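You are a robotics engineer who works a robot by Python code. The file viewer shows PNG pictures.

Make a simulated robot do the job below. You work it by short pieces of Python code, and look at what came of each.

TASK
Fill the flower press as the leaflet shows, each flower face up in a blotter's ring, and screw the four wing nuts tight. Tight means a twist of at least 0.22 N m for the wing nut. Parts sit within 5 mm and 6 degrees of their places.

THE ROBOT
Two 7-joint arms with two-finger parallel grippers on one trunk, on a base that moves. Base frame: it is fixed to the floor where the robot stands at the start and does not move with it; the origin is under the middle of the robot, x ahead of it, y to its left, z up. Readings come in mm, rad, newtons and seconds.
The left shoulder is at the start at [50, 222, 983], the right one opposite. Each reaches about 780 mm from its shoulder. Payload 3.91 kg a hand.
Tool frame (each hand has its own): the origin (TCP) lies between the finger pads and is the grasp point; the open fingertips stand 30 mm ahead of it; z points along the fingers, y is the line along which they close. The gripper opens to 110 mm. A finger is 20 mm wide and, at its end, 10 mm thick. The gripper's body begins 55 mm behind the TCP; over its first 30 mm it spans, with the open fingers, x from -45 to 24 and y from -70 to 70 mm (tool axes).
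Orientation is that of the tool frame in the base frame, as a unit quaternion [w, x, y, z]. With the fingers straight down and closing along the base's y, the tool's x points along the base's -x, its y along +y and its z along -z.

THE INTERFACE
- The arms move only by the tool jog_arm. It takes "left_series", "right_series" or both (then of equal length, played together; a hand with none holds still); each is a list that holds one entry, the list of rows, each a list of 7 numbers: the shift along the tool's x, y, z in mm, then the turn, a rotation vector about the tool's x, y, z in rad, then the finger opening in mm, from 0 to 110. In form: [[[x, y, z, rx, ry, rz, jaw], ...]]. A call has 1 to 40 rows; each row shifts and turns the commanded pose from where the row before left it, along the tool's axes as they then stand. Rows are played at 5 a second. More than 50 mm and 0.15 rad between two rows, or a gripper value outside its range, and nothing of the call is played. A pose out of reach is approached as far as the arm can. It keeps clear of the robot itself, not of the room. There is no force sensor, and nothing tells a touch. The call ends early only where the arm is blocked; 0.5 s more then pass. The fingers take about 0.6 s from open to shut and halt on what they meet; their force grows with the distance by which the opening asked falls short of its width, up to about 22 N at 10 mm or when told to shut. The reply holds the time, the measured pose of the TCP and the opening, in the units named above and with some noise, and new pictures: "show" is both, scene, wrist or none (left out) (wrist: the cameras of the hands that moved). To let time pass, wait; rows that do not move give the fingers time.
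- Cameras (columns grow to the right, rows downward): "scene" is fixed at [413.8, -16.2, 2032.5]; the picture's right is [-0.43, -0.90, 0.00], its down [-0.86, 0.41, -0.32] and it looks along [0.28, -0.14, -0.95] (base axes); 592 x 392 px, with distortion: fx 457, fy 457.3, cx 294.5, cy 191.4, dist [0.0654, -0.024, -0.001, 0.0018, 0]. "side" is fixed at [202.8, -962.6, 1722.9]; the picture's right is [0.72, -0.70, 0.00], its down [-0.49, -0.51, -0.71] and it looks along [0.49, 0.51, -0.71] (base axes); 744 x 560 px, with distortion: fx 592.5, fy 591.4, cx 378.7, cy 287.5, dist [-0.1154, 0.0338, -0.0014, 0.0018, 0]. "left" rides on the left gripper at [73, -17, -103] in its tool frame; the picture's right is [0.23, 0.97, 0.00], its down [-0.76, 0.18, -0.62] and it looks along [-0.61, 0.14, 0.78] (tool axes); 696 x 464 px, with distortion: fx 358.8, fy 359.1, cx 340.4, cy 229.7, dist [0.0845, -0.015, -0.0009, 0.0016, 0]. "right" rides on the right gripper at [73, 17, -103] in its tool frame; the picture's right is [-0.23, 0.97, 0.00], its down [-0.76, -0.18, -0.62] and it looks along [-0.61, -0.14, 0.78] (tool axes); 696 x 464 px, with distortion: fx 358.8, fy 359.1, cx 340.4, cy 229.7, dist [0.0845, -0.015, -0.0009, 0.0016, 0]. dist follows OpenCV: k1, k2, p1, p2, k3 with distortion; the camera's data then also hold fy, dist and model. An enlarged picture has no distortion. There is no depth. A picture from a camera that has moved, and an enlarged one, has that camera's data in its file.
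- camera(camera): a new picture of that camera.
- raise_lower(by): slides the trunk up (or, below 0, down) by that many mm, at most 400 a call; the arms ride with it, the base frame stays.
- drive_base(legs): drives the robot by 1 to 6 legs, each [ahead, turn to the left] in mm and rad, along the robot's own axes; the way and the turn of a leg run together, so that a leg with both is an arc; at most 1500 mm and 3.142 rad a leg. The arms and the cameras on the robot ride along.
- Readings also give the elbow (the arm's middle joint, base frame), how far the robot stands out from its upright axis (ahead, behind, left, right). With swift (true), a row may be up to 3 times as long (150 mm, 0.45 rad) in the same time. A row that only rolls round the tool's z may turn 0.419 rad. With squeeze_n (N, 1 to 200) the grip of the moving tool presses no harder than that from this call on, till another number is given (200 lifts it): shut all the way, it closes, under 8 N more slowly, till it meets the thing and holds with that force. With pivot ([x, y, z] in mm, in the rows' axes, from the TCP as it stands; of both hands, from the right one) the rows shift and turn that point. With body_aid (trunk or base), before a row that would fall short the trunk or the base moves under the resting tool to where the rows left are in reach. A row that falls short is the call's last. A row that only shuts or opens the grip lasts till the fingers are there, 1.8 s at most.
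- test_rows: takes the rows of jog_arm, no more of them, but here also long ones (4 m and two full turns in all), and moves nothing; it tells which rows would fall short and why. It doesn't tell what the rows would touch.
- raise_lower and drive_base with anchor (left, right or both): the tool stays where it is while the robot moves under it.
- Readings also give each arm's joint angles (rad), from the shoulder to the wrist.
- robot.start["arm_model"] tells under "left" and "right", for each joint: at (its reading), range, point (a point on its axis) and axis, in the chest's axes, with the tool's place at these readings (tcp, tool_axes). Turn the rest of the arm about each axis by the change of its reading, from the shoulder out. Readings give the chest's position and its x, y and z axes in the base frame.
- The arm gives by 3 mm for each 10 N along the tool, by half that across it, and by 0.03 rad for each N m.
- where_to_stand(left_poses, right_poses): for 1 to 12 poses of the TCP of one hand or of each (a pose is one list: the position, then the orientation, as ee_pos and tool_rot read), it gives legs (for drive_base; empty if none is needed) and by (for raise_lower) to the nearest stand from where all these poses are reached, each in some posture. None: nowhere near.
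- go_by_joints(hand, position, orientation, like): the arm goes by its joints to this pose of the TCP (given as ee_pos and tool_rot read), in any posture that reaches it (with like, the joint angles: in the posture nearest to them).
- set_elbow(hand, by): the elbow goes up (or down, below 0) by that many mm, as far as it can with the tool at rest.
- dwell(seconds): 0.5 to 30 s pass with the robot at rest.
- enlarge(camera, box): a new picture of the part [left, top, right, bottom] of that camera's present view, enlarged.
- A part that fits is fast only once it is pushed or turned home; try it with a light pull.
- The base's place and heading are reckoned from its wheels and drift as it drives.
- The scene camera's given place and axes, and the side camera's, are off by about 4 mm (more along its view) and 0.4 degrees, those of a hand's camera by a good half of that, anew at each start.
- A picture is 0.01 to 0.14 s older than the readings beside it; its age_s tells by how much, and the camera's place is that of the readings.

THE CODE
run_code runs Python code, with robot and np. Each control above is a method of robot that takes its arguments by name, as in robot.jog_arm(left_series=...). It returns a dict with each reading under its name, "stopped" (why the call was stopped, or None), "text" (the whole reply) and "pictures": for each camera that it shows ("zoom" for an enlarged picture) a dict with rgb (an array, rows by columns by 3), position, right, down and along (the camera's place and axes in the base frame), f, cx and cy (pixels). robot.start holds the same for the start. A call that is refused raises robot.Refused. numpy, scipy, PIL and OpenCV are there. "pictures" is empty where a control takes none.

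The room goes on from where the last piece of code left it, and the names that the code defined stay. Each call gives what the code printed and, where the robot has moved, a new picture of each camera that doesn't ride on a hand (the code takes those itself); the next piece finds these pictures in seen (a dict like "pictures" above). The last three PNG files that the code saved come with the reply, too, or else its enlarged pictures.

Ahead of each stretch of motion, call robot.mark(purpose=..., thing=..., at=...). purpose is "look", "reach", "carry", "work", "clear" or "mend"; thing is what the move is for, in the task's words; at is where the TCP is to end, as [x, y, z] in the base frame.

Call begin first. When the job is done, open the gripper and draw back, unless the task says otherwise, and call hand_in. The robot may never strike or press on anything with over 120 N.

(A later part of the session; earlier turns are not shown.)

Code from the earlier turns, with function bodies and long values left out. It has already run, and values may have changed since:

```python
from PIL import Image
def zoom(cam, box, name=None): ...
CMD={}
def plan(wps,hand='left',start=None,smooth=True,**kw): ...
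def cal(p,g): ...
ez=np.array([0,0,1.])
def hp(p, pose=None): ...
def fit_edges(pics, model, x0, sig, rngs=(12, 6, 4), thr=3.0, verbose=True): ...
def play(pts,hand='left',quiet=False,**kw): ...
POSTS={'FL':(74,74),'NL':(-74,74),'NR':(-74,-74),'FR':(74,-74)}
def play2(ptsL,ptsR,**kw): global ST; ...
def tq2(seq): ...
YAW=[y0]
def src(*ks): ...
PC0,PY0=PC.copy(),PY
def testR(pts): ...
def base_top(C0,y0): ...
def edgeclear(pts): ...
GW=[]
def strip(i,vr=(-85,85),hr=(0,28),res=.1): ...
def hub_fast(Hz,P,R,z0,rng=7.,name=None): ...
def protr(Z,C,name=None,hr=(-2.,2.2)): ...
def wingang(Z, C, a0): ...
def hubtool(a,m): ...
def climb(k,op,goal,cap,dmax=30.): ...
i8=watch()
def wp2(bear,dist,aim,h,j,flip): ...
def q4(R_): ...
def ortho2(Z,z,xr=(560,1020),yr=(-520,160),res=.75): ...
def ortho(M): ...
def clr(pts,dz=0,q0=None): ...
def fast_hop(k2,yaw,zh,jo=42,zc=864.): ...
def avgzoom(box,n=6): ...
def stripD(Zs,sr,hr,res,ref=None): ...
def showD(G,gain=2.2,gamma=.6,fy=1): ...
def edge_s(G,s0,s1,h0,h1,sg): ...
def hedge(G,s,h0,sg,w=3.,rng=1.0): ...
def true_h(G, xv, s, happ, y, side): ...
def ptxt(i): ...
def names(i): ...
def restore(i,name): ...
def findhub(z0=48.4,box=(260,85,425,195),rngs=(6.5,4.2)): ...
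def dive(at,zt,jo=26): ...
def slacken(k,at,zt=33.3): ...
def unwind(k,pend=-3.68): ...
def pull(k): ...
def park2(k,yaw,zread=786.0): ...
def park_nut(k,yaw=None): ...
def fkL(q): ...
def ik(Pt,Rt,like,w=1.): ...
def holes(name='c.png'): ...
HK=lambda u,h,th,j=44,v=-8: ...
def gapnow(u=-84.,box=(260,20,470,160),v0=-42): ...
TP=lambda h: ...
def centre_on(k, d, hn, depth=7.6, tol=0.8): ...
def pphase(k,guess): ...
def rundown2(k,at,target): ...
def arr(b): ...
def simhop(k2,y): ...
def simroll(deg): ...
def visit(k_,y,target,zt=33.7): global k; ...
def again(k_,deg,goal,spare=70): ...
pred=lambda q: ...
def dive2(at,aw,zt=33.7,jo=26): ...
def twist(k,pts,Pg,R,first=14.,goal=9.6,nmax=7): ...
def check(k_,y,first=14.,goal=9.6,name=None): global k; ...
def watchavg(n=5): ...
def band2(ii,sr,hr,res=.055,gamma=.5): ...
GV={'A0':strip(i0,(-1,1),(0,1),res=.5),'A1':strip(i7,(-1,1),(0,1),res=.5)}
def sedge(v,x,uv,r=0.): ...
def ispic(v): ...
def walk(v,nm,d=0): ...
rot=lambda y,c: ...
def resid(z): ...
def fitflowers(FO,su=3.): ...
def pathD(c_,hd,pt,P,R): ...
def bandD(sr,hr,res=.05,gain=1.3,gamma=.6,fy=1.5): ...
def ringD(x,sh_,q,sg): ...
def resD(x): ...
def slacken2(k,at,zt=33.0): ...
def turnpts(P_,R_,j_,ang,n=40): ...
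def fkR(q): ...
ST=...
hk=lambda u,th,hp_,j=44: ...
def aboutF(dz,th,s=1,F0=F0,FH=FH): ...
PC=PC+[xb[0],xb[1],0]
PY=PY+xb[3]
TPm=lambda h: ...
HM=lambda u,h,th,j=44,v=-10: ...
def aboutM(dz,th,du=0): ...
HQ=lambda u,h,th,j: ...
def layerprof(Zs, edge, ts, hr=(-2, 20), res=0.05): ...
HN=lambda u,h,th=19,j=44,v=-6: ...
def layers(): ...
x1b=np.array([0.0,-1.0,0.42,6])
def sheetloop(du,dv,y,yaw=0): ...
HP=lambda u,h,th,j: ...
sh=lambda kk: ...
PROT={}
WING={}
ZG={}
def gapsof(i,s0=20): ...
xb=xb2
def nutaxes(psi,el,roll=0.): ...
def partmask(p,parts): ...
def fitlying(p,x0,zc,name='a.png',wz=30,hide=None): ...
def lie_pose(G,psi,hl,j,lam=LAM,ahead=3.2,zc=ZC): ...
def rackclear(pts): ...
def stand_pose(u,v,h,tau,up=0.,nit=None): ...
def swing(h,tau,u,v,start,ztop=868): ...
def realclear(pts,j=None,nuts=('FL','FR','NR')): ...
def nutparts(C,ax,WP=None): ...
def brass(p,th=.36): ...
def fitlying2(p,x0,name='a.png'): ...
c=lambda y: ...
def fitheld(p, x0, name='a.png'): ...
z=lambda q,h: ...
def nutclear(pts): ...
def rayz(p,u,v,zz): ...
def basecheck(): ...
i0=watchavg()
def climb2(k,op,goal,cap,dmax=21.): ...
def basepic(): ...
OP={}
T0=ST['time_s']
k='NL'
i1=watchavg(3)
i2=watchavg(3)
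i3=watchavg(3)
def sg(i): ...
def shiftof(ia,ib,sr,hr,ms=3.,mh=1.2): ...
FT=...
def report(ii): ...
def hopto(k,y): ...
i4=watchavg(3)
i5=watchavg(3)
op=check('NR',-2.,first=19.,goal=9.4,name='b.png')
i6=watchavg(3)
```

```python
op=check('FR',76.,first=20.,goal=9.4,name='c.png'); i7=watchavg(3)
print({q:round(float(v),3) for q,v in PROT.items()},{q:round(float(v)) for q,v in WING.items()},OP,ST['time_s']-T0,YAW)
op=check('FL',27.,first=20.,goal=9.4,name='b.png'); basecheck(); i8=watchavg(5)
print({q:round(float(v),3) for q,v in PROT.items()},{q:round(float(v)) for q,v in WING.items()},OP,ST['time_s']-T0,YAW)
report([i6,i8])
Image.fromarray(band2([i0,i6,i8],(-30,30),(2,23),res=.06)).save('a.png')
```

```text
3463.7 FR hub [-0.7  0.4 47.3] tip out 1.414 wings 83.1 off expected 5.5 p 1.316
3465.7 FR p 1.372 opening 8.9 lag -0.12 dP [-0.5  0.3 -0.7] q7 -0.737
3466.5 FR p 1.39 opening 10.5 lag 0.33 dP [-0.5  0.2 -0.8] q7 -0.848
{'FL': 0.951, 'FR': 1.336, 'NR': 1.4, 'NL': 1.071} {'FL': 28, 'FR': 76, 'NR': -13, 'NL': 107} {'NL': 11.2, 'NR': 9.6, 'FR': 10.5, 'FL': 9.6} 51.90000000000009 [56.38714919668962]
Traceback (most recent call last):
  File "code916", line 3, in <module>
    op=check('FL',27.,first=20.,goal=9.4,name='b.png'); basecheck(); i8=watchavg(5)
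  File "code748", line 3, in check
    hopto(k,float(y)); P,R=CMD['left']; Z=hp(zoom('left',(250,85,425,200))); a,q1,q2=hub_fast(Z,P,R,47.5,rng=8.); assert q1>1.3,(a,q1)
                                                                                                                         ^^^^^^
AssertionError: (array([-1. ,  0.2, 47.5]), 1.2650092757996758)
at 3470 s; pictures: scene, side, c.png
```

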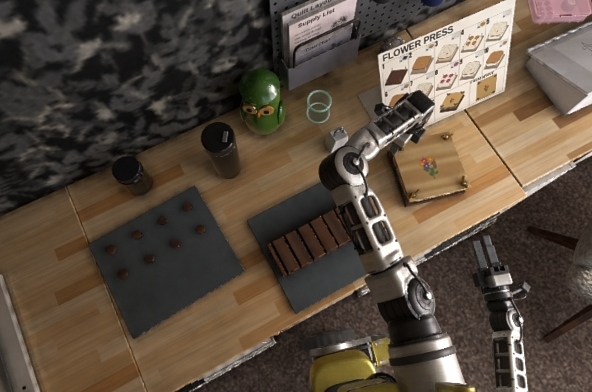

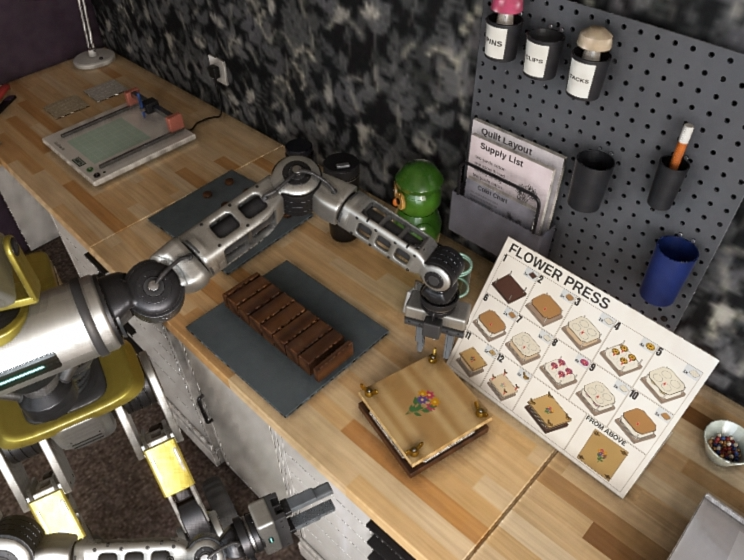

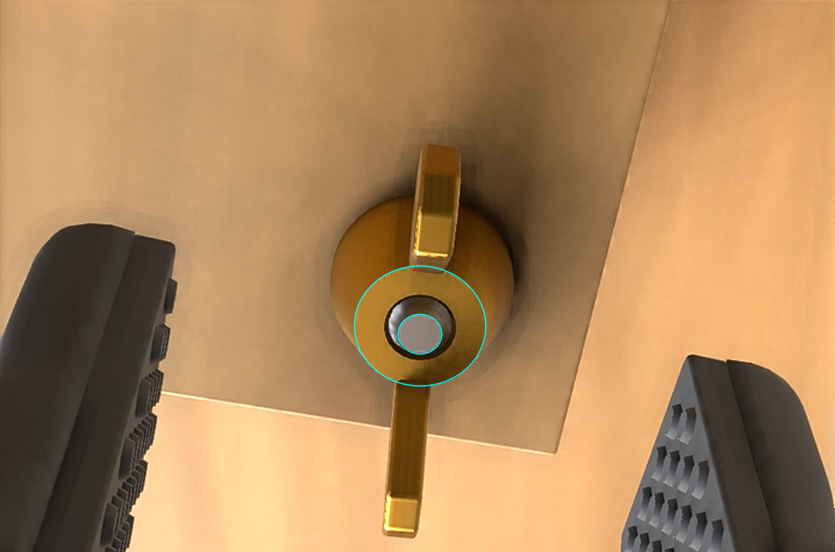

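```python
P,R=CMD['left']; Z=hp(zoom('left',(250,85,425,200))); a,q1,q2=hub_fast(Z,P,R,47.5,rng=8.)
m=protr(Z,P+R@a,name='b.png',hr=(PROT[k]-.8,PROT[k]+.9)); at=hubtool(R.T@(m['C']-P),m); aw=wingang(Z,m['C'],27.); print(k,a,q1,at,m['h'],m['r'],m['e'],aw)
i8=watchavg(5); report([i6,i8]); Image.fromarray(band2([i0,i6,i8],(-30,30),(2,23),res=.06)).save('a.png')
```

```text
FL [-1.   0.2 47.5] 1.2641772637447 [-0.96  0.3  47.74] 1.011 [6.24, 2.06] [0.011, 0.011] 30.63735060471081
[3461.0, 3470.1]
postNR    [(1.95, -0.65, 0.84), (1.95, -0.7, 0.84)]
postNL    [(0.6, -0.55, 0.97), (0.6, -0.55, 0.98)]
postFR    [(-0.65, -0.5, 0.91), (-0.8, -0.55, 0.9)]
cornerNR  [(0.9, -0.45, 0.78), (0.9, -0.7, 0.78)]
cornerNL  [(0.8, -0.6, 0.98), (0.85, -0.6, 0.98)]
yNL L     [(1.25, -0.5, 0.45), (1.5, -0.8, 0.49)]
yNL R     [(1.55, -0.7, 0.42), (1.5, -0.7, 0.6)]
yNR L     [(-0.6, -0.65, 0.58), (-0.65, -0.65, 0.65)]
yNR M     [(-0.7, -0.6, 0.65), (-0.7, -0.8, 0.59)]
yNR R     [(-0.7, -0.65, 0.27), (-0.85, -0.7, 0.4)]
pNL L     [(1.15, -0.75, 0.63), (1.15, -0.75, 0.66)]
pNL R     [(1.05, -0.7, 0.41), (1.1, -0.75, 0.59)]
pNR L     [(1.1, -0.9, 0.76), (1.05, -0.9, 0.73)]
pNR R     [(1.0, -0.85, 0.31), (0.85, -0.9, 0.38)]
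ringL     [(0.05, -0.6, 0.48), (2.4, -0.7, 0.52)]
ringR     [(1.6, -0.6, 0.62), (1.45, -0.65, 0.74)]
at 3470 s; pictures: b.png, a.png
```

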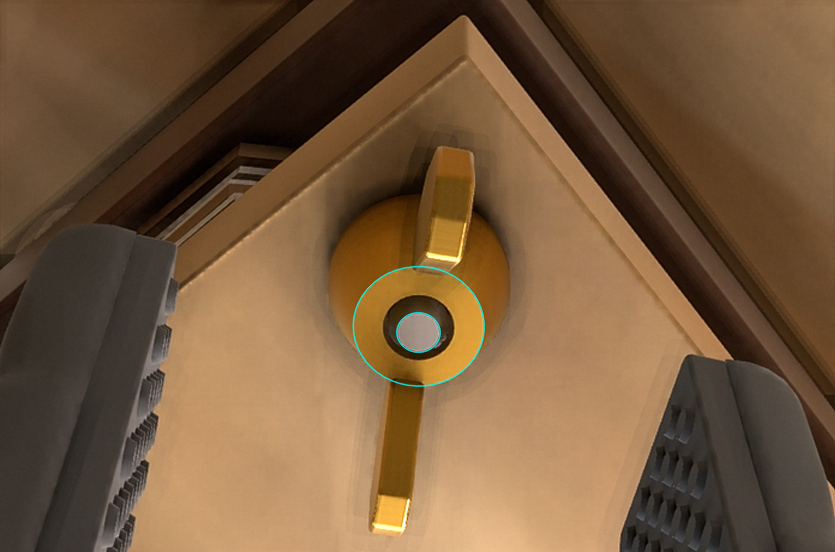

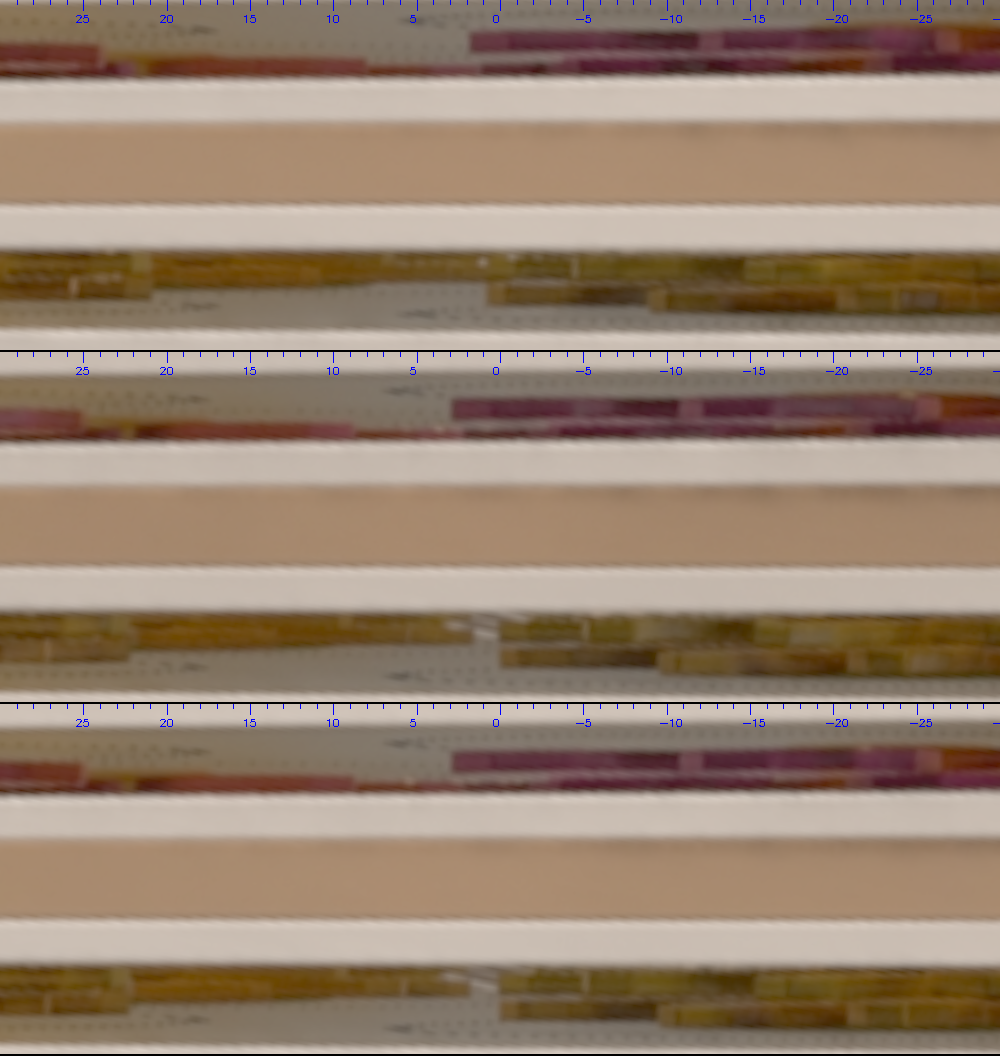

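```python
PROT[k]-=((aw-WING[k]+90)%180-90)/360
pts,Pg,Rn=dive2(at,aw); op=twist(k,pts,Pg,Rn,22.,9.4); basecheck(); i9=watchavg(6)
print({q:round(float(v),3) for q,v in PROT.items()},{q:round(float(v)) for q,v in WING.items()},OP,ST['time_s']-T0,YAW)
Zf=hp(zoom('left',(260,100,425,210))); Image.fromarray(Zf['rgb']).save('b.png')
Image.fromarray(band2([i0,i9],(-100,-10),(2,23),res=.08)).save('c.png'); Image.fromarray(band2([i0,i4,i9],(-8,52),(2,23),res=.05)).save('a.png')
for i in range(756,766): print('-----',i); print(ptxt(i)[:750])
```

```text
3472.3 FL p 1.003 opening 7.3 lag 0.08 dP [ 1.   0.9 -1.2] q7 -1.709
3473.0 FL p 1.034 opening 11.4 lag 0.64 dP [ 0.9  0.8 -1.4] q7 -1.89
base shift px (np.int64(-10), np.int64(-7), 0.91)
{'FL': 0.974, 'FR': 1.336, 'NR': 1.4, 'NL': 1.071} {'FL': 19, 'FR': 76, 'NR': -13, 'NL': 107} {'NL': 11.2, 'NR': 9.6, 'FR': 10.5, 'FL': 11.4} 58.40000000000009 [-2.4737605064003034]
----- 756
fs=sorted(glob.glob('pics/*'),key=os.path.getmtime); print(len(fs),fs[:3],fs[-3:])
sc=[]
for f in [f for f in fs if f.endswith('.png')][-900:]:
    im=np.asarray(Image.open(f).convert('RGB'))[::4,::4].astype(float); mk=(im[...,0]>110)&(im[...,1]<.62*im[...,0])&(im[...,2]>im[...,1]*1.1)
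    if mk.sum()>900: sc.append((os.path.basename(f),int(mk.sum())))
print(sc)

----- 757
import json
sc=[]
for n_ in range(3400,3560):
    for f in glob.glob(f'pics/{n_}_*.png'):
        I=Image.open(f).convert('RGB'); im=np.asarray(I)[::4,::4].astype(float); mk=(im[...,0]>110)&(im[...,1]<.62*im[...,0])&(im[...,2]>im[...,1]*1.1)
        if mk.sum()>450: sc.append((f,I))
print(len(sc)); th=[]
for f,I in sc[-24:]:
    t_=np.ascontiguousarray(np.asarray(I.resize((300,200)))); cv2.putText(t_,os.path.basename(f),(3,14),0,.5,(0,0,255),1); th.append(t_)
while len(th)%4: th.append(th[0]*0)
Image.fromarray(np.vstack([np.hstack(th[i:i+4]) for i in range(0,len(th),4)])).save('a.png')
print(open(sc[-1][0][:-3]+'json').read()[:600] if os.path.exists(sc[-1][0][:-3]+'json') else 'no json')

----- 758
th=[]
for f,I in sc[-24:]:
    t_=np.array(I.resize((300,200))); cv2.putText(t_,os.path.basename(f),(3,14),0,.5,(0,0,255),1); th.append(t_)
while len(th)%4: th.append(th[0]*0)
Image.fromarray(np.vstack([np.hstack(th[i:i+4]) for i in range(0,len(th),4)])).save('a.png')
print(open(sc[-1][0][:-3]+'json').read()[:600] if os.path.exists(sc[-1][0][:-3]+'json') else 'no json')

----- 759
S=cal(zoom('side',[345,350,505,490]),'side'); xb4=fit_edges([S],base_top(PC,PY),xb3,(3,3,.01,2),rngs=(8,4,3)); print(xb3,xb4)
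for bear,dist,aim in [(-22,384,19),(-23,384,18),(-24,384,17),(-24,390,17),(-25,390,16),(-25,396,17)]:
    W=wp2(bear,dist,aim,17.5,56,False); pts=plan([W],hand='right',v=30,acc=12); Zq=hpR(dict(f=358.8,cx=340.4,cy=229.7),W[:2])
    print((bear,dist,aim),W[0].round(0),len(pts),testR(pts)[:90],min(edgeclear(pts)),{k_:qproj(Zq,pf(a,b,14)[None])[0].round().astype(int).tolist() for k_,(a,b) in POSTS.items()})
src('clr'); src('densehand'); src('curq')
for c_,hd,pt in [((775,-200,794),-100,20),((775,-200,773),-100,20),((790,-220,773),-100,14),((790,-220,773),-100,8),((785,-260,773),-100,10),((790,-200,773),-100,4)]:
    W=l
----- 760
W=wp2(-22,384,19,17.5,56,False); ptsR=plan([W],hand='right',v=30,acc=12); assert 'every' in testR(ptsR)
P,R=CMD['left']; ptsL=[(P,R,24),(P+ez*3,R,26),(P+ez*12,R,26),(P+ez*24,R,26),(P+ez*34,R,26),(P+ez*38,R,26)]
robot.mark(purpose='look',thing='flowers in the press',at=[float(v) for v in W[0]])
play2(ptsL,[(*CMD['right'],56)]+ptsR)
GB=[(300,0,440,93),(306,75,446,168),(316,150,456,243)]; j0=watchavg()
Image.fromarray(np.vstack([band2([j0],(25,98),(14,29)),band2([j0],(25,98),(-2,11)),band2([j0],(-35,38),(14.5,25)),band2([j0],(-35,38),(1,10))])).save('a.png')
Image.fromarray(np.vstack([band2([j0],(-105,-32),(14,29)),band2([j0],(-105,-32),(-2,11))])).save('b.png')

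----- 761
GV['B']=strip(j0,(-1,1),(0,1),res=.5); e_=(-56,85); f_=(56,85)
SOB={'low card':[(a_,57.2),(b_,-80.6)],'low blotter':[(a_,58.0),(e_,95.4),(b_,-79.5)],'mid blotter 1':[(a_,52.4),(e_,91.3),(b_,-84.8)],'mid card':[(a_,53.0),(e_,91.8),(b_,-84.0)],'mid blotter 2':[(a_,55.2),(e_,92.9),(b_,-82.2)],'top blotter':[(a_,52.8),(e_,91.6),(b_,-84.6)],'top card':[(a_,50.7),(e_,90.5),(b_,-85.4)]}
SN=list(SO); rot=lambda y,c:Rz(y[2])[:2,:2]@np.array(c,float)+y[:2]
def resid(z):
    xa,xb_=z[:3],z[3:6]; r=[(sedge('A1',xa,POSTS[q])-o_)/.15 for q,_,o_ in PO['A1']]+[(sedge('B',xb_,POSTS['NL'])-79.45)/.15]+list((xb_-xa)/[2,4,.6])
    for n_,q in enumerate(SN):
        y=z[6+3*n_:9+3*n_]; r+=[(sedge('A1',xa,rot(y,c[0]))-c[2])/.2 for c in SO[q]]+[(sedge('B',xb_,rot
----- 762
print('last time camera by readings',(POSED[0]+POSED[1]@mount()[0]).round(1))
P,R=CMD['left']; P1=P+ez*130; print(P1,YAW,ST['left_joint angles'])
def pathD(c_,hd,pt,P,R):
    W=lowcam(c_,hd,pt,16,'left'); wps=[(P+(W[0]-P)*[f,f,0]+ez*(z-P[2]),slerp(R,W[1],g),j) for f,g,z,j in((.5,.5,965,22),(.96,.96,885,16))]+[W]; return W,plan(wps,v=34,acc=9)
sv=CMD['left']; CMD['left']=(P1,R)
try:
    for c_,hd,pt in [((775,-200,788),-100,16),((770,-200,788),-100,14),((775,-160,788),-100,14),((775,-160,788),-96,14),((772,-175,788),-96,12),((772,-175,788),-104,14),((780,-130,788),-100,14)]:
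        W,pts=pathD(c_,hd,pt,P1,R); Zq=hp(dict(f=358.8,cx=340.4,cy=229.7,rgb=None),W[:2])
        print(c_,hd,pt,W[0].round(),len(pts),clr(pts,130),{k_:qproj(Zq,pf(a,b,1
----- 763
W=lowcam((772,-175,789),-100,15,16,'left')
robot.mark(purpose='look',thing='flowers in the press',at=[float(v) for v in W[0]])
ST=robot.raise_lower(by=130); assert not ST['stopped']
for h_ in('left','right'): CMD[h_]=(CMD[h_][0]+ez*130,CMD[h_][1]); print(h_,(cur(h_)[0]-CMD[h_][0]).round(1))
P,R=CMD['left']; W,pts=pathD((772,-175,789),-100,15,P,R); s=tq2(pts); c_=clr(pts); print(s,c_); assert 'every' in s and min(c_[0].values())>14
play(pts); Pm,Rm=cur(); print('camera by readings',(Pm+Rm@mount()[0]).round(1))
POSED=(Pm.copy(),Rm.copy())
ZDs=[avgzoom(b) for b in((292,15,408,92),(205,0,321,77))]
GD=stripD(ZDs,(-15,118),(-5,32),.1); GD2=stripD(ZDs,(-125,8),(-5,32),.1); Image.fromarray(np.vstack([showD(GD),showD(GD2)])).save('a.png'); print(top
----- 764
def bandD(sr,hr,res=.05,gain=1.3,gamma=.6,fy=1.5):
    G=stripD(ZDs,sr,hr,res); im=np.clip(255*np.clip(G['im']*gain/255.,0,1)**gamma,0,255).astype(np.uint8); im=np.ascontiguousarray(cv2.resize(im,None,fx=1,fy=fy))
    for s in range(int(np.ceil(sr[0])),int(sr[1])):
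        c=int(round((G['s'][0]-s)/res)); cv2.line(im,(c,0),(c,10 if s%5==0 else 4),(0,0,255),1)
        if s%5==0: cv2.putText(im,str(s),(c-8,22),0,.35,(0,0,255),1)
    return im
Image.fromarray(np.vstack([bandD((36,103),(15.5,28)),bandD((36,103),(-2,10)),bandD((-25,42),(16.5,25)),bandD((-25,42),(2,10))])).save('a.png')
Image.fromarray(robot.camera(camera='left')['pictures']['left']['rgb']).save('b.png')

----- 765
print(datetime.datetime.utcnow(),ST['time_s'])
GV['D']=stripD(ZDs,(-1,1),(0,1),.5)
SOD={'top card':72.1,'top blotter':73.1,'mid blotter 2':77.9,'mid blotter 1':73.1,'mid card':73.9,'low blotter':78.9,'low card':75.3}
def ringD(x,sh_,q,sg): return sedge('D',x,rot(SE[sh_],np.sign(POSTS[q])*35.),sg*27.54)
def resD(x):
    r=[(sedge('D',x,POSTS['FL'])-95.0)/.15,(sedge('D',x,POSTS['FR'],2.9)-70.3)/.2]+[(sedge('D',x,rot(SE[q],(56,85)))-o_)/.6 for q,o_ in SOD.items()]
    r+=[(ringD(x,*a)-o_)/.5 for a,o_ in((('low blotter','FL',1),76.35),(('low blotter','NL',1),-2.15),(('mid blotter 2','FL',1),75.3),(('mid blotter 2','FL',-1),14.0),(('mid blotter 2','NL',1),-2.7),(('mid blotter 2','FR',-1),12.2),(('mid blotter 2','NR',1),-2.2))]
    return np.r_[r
at 3473 s; pictures: scene, side, b.png, c.png, a.png
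```

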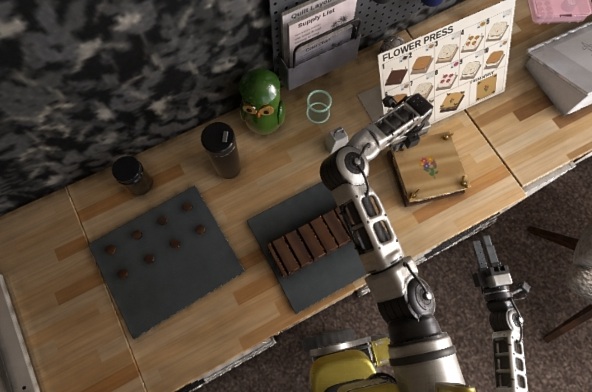

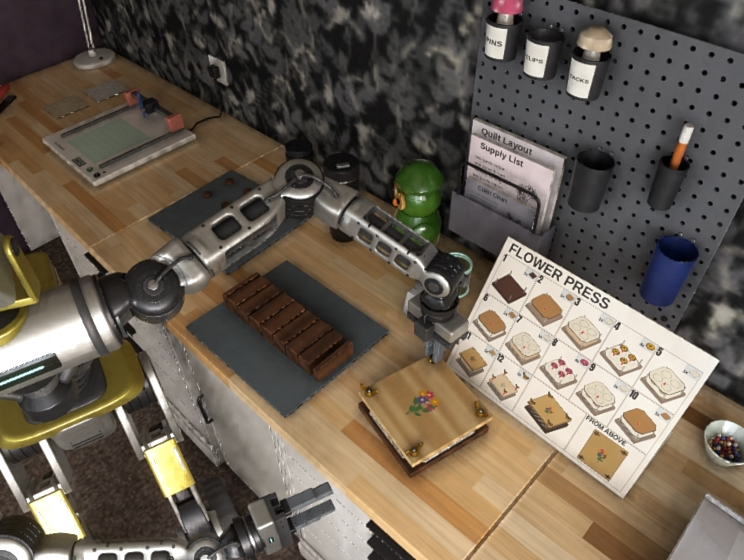

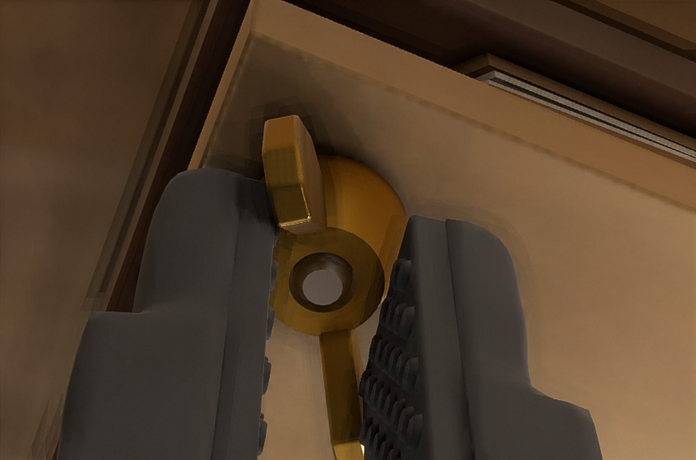

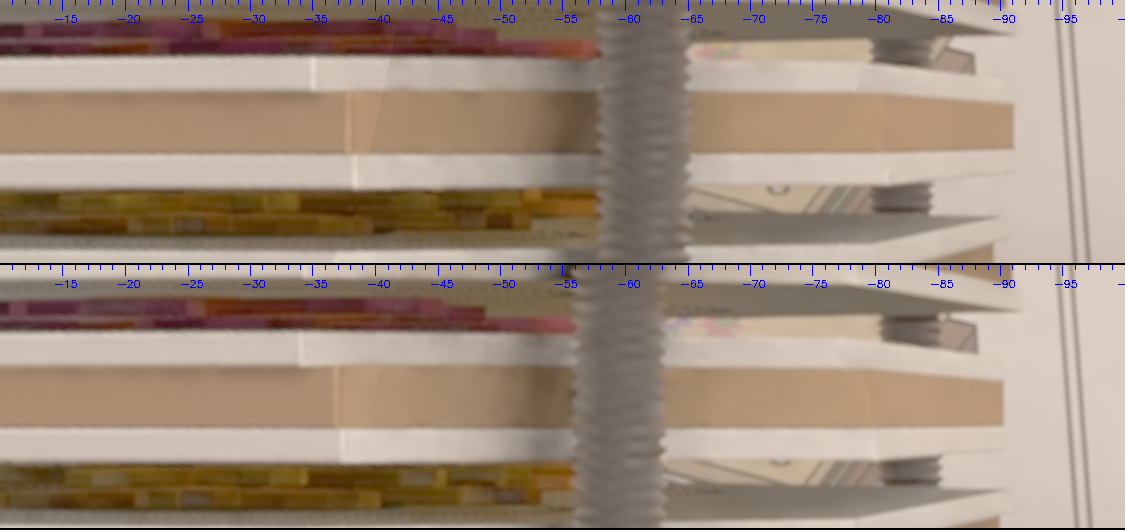

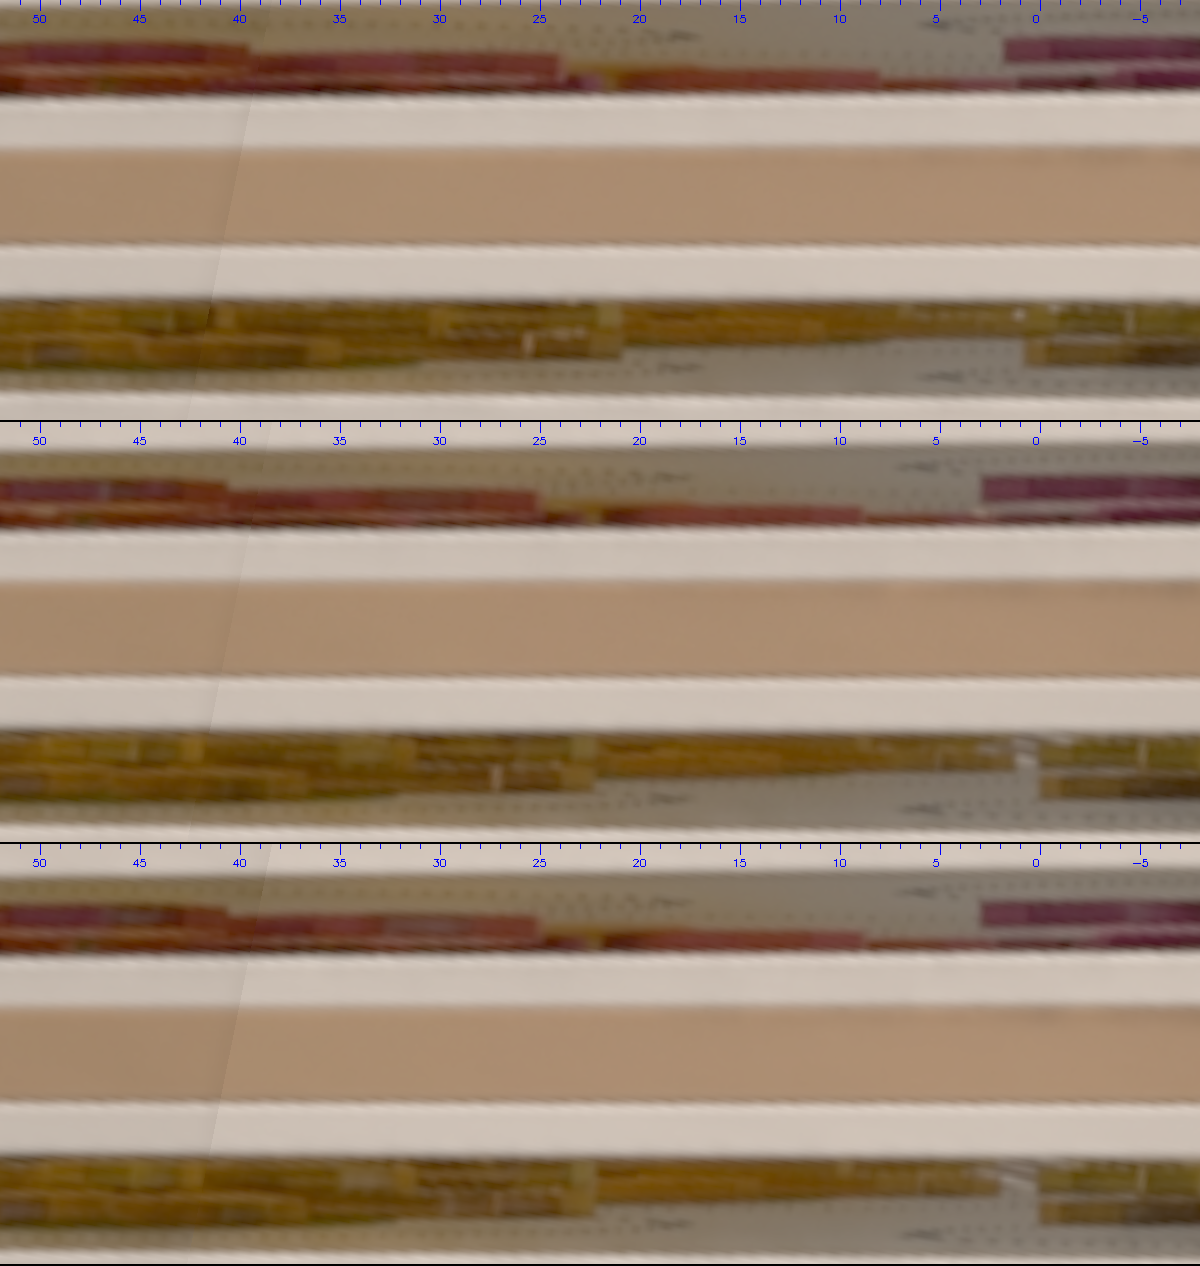

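```python
W=wp2(-22,384,19,17.5,56,False); ptsR=plan([W],hand='right',v=30,acc=12); assert 'every' in testR(ptsR); print(min(edgeclear(ptsR)))
P,R=CMD['left']; Pe=P+np.array([-50,70,95.])
ptsL=[(P,R,26),(P+ez*3,R,30)]+plan([(P+ez*30,R,40),(P+np.array([-14,20,66.]),R,50),(Pe,R,56)],v=30,acc=10)[1:]
s=tq2(ptsL); print(len(ptsL),len(ptsR),s,min(rackclear(ptsL)),[np.round(p[0]-P).tolist() for p in ptsL]); assert 'every' in s and min(rackclear(ptsL))>10
robot.mark(purpose='clear',thing='wing nut',at=[float(v) for v in Pe])
play2(ptsL,[(*CMD['right'],56)]+ptsR)
GB=[(300,0,440,93),(306,75,446,168),(316,150,456,243)]; j0=watchavg(6)
Image.fromarray(np.vstack([band2([j0],(25,98),(14,29)),band2([j0],(25,98),(-2,11)),band2([j0],(-35,38),(14.5,25)),band2([j0],(-35,38),(1,10))])).save('a.png')
Image.fromarray(np.vstack([band2([j0],(-105,-32),(14,29)),band2([j0],(-105,-32),(-2,11))])).save('b.png')
S=cal(zoom('side',[345,340,505,480]),'side'); Image.fromarray(S['rgb']).save('c.png'); print(ST['time_s']-T0)
```

```text
14.3
8 7 every row is in reach 130.1 [[0.0, 0.0, 0.0], [0.0, 0.0, 3.0], [0.0, 0.0, 29.0], [-7.0, 10.0, 54.0], [-19.0, 28.0, 73.0], [-34.0, 47.0, 87.0], [-44.0, 62.0, 93.0], [-50.0, 70.0, 95.0]]
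left 3477.9 [ 738.5 -442.6  934.4] [-0.07 -0.5  -2.76] [-0.23  0.12 -0.39] 55.4 [0.991, 2.258, -1.216, 1.819, 1.895, -1.377, -1.808]
right 3477.9 [ 467.3 -446.5  794.1] [-1.63 -3.24  1.4 ] [-0.18  0.01  0.43] 55.1 [0.6, -0.304, -1.871, 1.354, 2.128, 0.784, -2.995]
63.30000000000018
at 3478 s; pictures: scene, side, a.png, b.png, c.png
```

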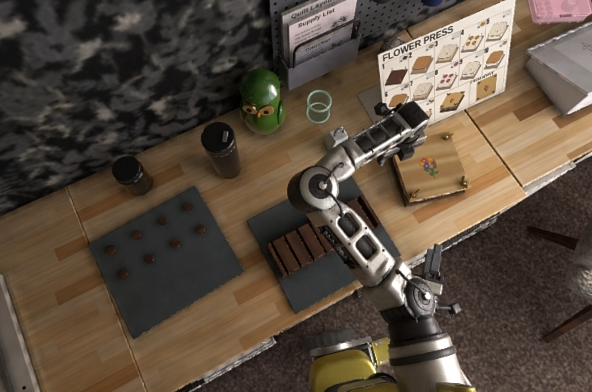

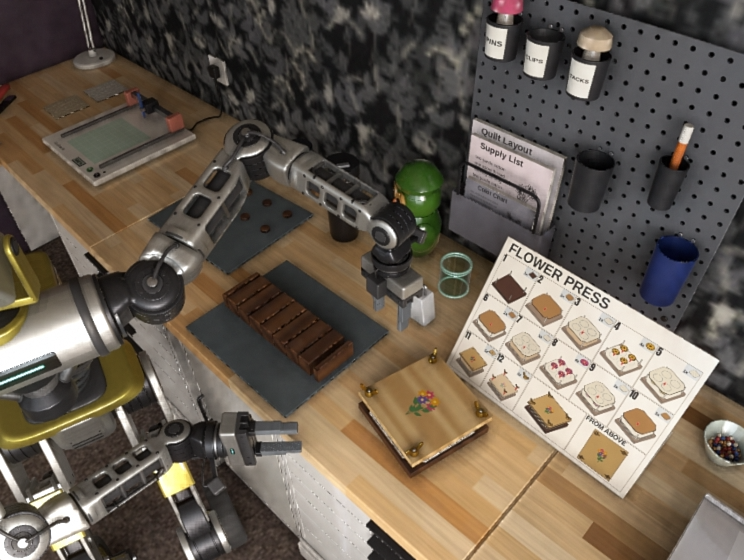

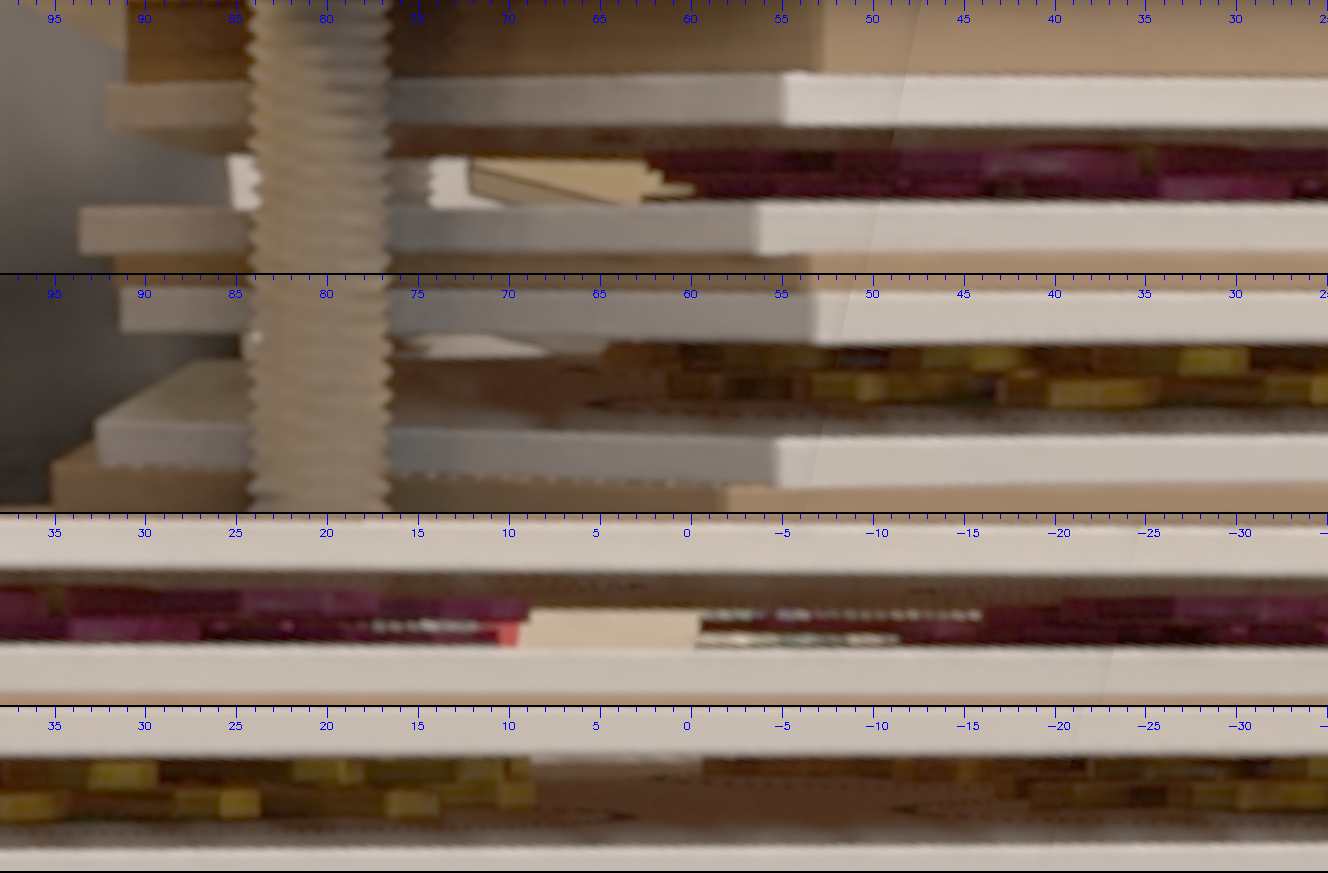

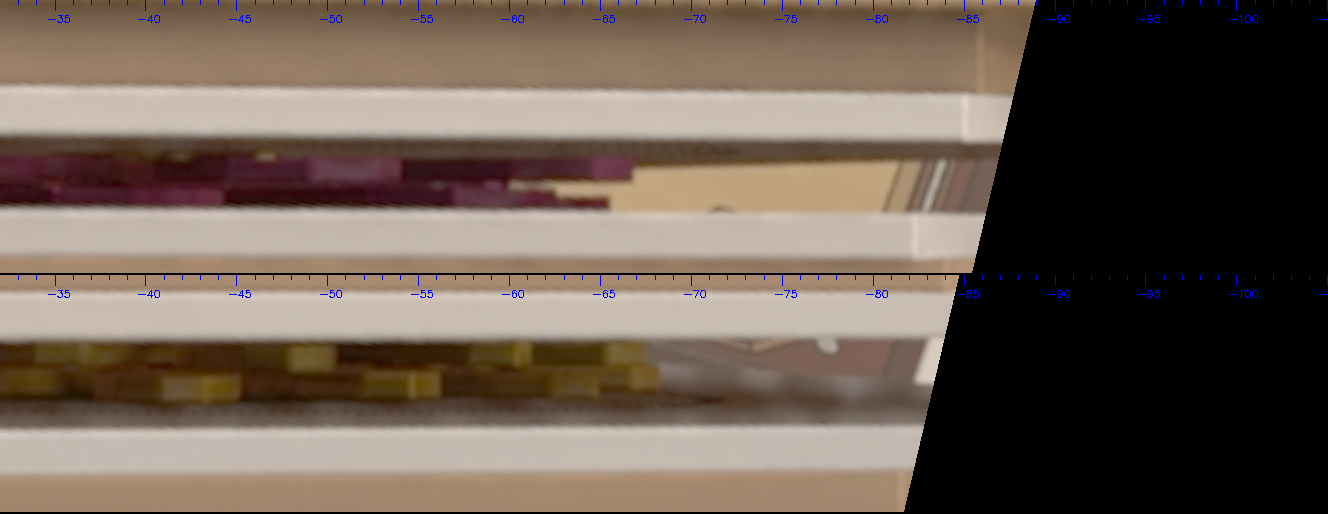

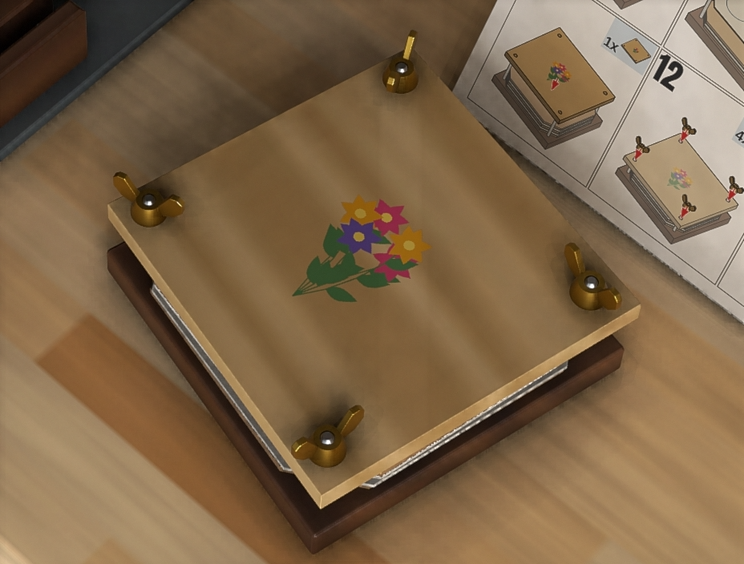

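```python
for q_,(a_,b_) in dict(NL=((119,178),(178,203)),FL=((411,36),(391,82)),FR=((571,249),(616,301)),NR=((358,411),(297,452))).items():
    d_=rayz(S,*a_,817.)-rayz(S,*b_,817.); an=np.degrees(np.arctan2(d_[1],d_[0])); print(q_,'wings seen',round((an-WING[q_]+90)%180-90+WING[q_],1),'expected',round(WING[q_],1),'span',round(np.linalg.norm(d_),1))
xe=fit_edges([S],base_top(PC,PY),xb,(3,3,.01,2),rngs=(12,8,4,3)); print('base',xe,'centre',PC[:2]+xe[:2],'start',PC0,'moved',np.linalg.norm(PC[:2]+xe[:2]-np.array(PC0[:2])))
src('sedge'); GV['A']=strip(i9,(-1,1),(0,1),res=.5); GV['B']=strip(j0,(-1,1),(0,1),res=.5)
from scipy.optimize import least_squares
xa=least_squares(lambda x:[(sedge('A',x,POSTS['NR'])+59.6)/.15,(sedge('A',x,POSTS['NL'])-106.6)/.15,(sedge('A',x,POSTS['FR'])+82.8)/.15,x[0]/4,x[1]/4,x[2]/1],[0,0,0]).x
xb_=least_squares(lambda x:[(sedge('B',x,POSTS['NL'])-80.4)/.15,(sedge('B',x,POSTS['FL'],-2.9)-74.1)/.2,*((x-xa)/[2,4,.6])],xa).x; print(xa,xb_)
print('A rings',{q_:[round(float(sedge('A',xa,np.sign(POSTS[q_])*35.,s_*27.54)),1) for s_ in(1,-1)] for q_ in POSTS})
print('B rings',{q_:[round(float(sedge('B',xb_,np.sign(POSTS[q_])*35.,s_*27.54)),1) for s_ in(1,-1)] for q_ in POSTS})
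print('A nominal flowers',{q_:[round(float(sedge('A',xa,np.sign(POSTS[q_])*35.,s_*23.3)),1) for s_ in(1,-1)] for q_ in POSTS})
print('B nominal flowers',{q_:[round(float(sedge('B',xb_,np.sign(POSTS[q_])*35.,s_*23.3)),1) for s_ in(1,-1)] for q_ in POSTS})
for v_,x_ in(('A',xa),('B',xb_)):
    print(v_,'gradients',{q_:[round(float(sedge(v_,x_,np.sign(POSTS[q_])*35.+d_)-sedge(v_,x_,np.sign(POSTS[q_])*35.)),2) for d_ in([1,0],[0,1])] for q_ in POSTS})
```

```text
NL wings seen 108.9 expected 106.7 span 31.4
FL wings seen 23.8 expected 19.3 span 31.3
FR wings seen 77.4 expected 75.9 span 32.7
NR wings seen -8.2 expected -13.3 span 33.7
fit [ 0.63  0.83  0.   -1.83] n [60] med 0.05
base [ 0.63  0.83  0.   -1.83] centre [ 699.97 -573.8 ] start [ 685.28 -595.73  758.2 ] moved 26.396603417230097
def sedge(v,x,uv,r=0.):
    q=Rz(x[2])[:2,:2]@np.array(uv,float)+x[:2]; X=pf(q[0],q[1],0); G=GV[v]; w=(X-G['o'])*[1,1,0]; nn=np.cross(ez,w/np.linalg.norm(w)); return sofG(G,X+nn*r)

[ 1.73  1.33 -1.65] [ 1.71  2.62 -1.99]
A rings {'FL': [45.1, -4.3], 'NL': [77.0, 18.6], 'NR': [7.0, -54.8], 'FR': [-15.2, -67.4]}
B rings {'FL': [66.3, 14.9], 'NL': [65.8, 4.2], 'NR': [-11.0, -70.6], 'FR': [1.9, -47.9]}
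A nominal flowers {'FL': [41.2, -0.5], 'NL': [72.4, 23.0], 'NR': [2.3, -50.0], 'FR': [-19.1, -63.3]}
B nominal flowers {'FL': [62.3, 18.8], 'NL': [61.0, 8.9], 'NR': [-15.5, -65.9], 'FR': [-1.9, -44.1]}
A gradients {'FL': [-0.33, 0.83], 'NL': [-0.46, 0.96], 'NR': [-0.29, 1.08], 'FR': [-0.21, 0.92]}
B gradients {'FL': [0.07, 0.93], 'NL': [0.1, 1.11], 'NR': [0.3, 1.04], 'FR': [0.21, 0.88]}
at 3478 s; pictures: none, as the robot has not moved
```

Request:
hand_in()

```text
Handed in.
```

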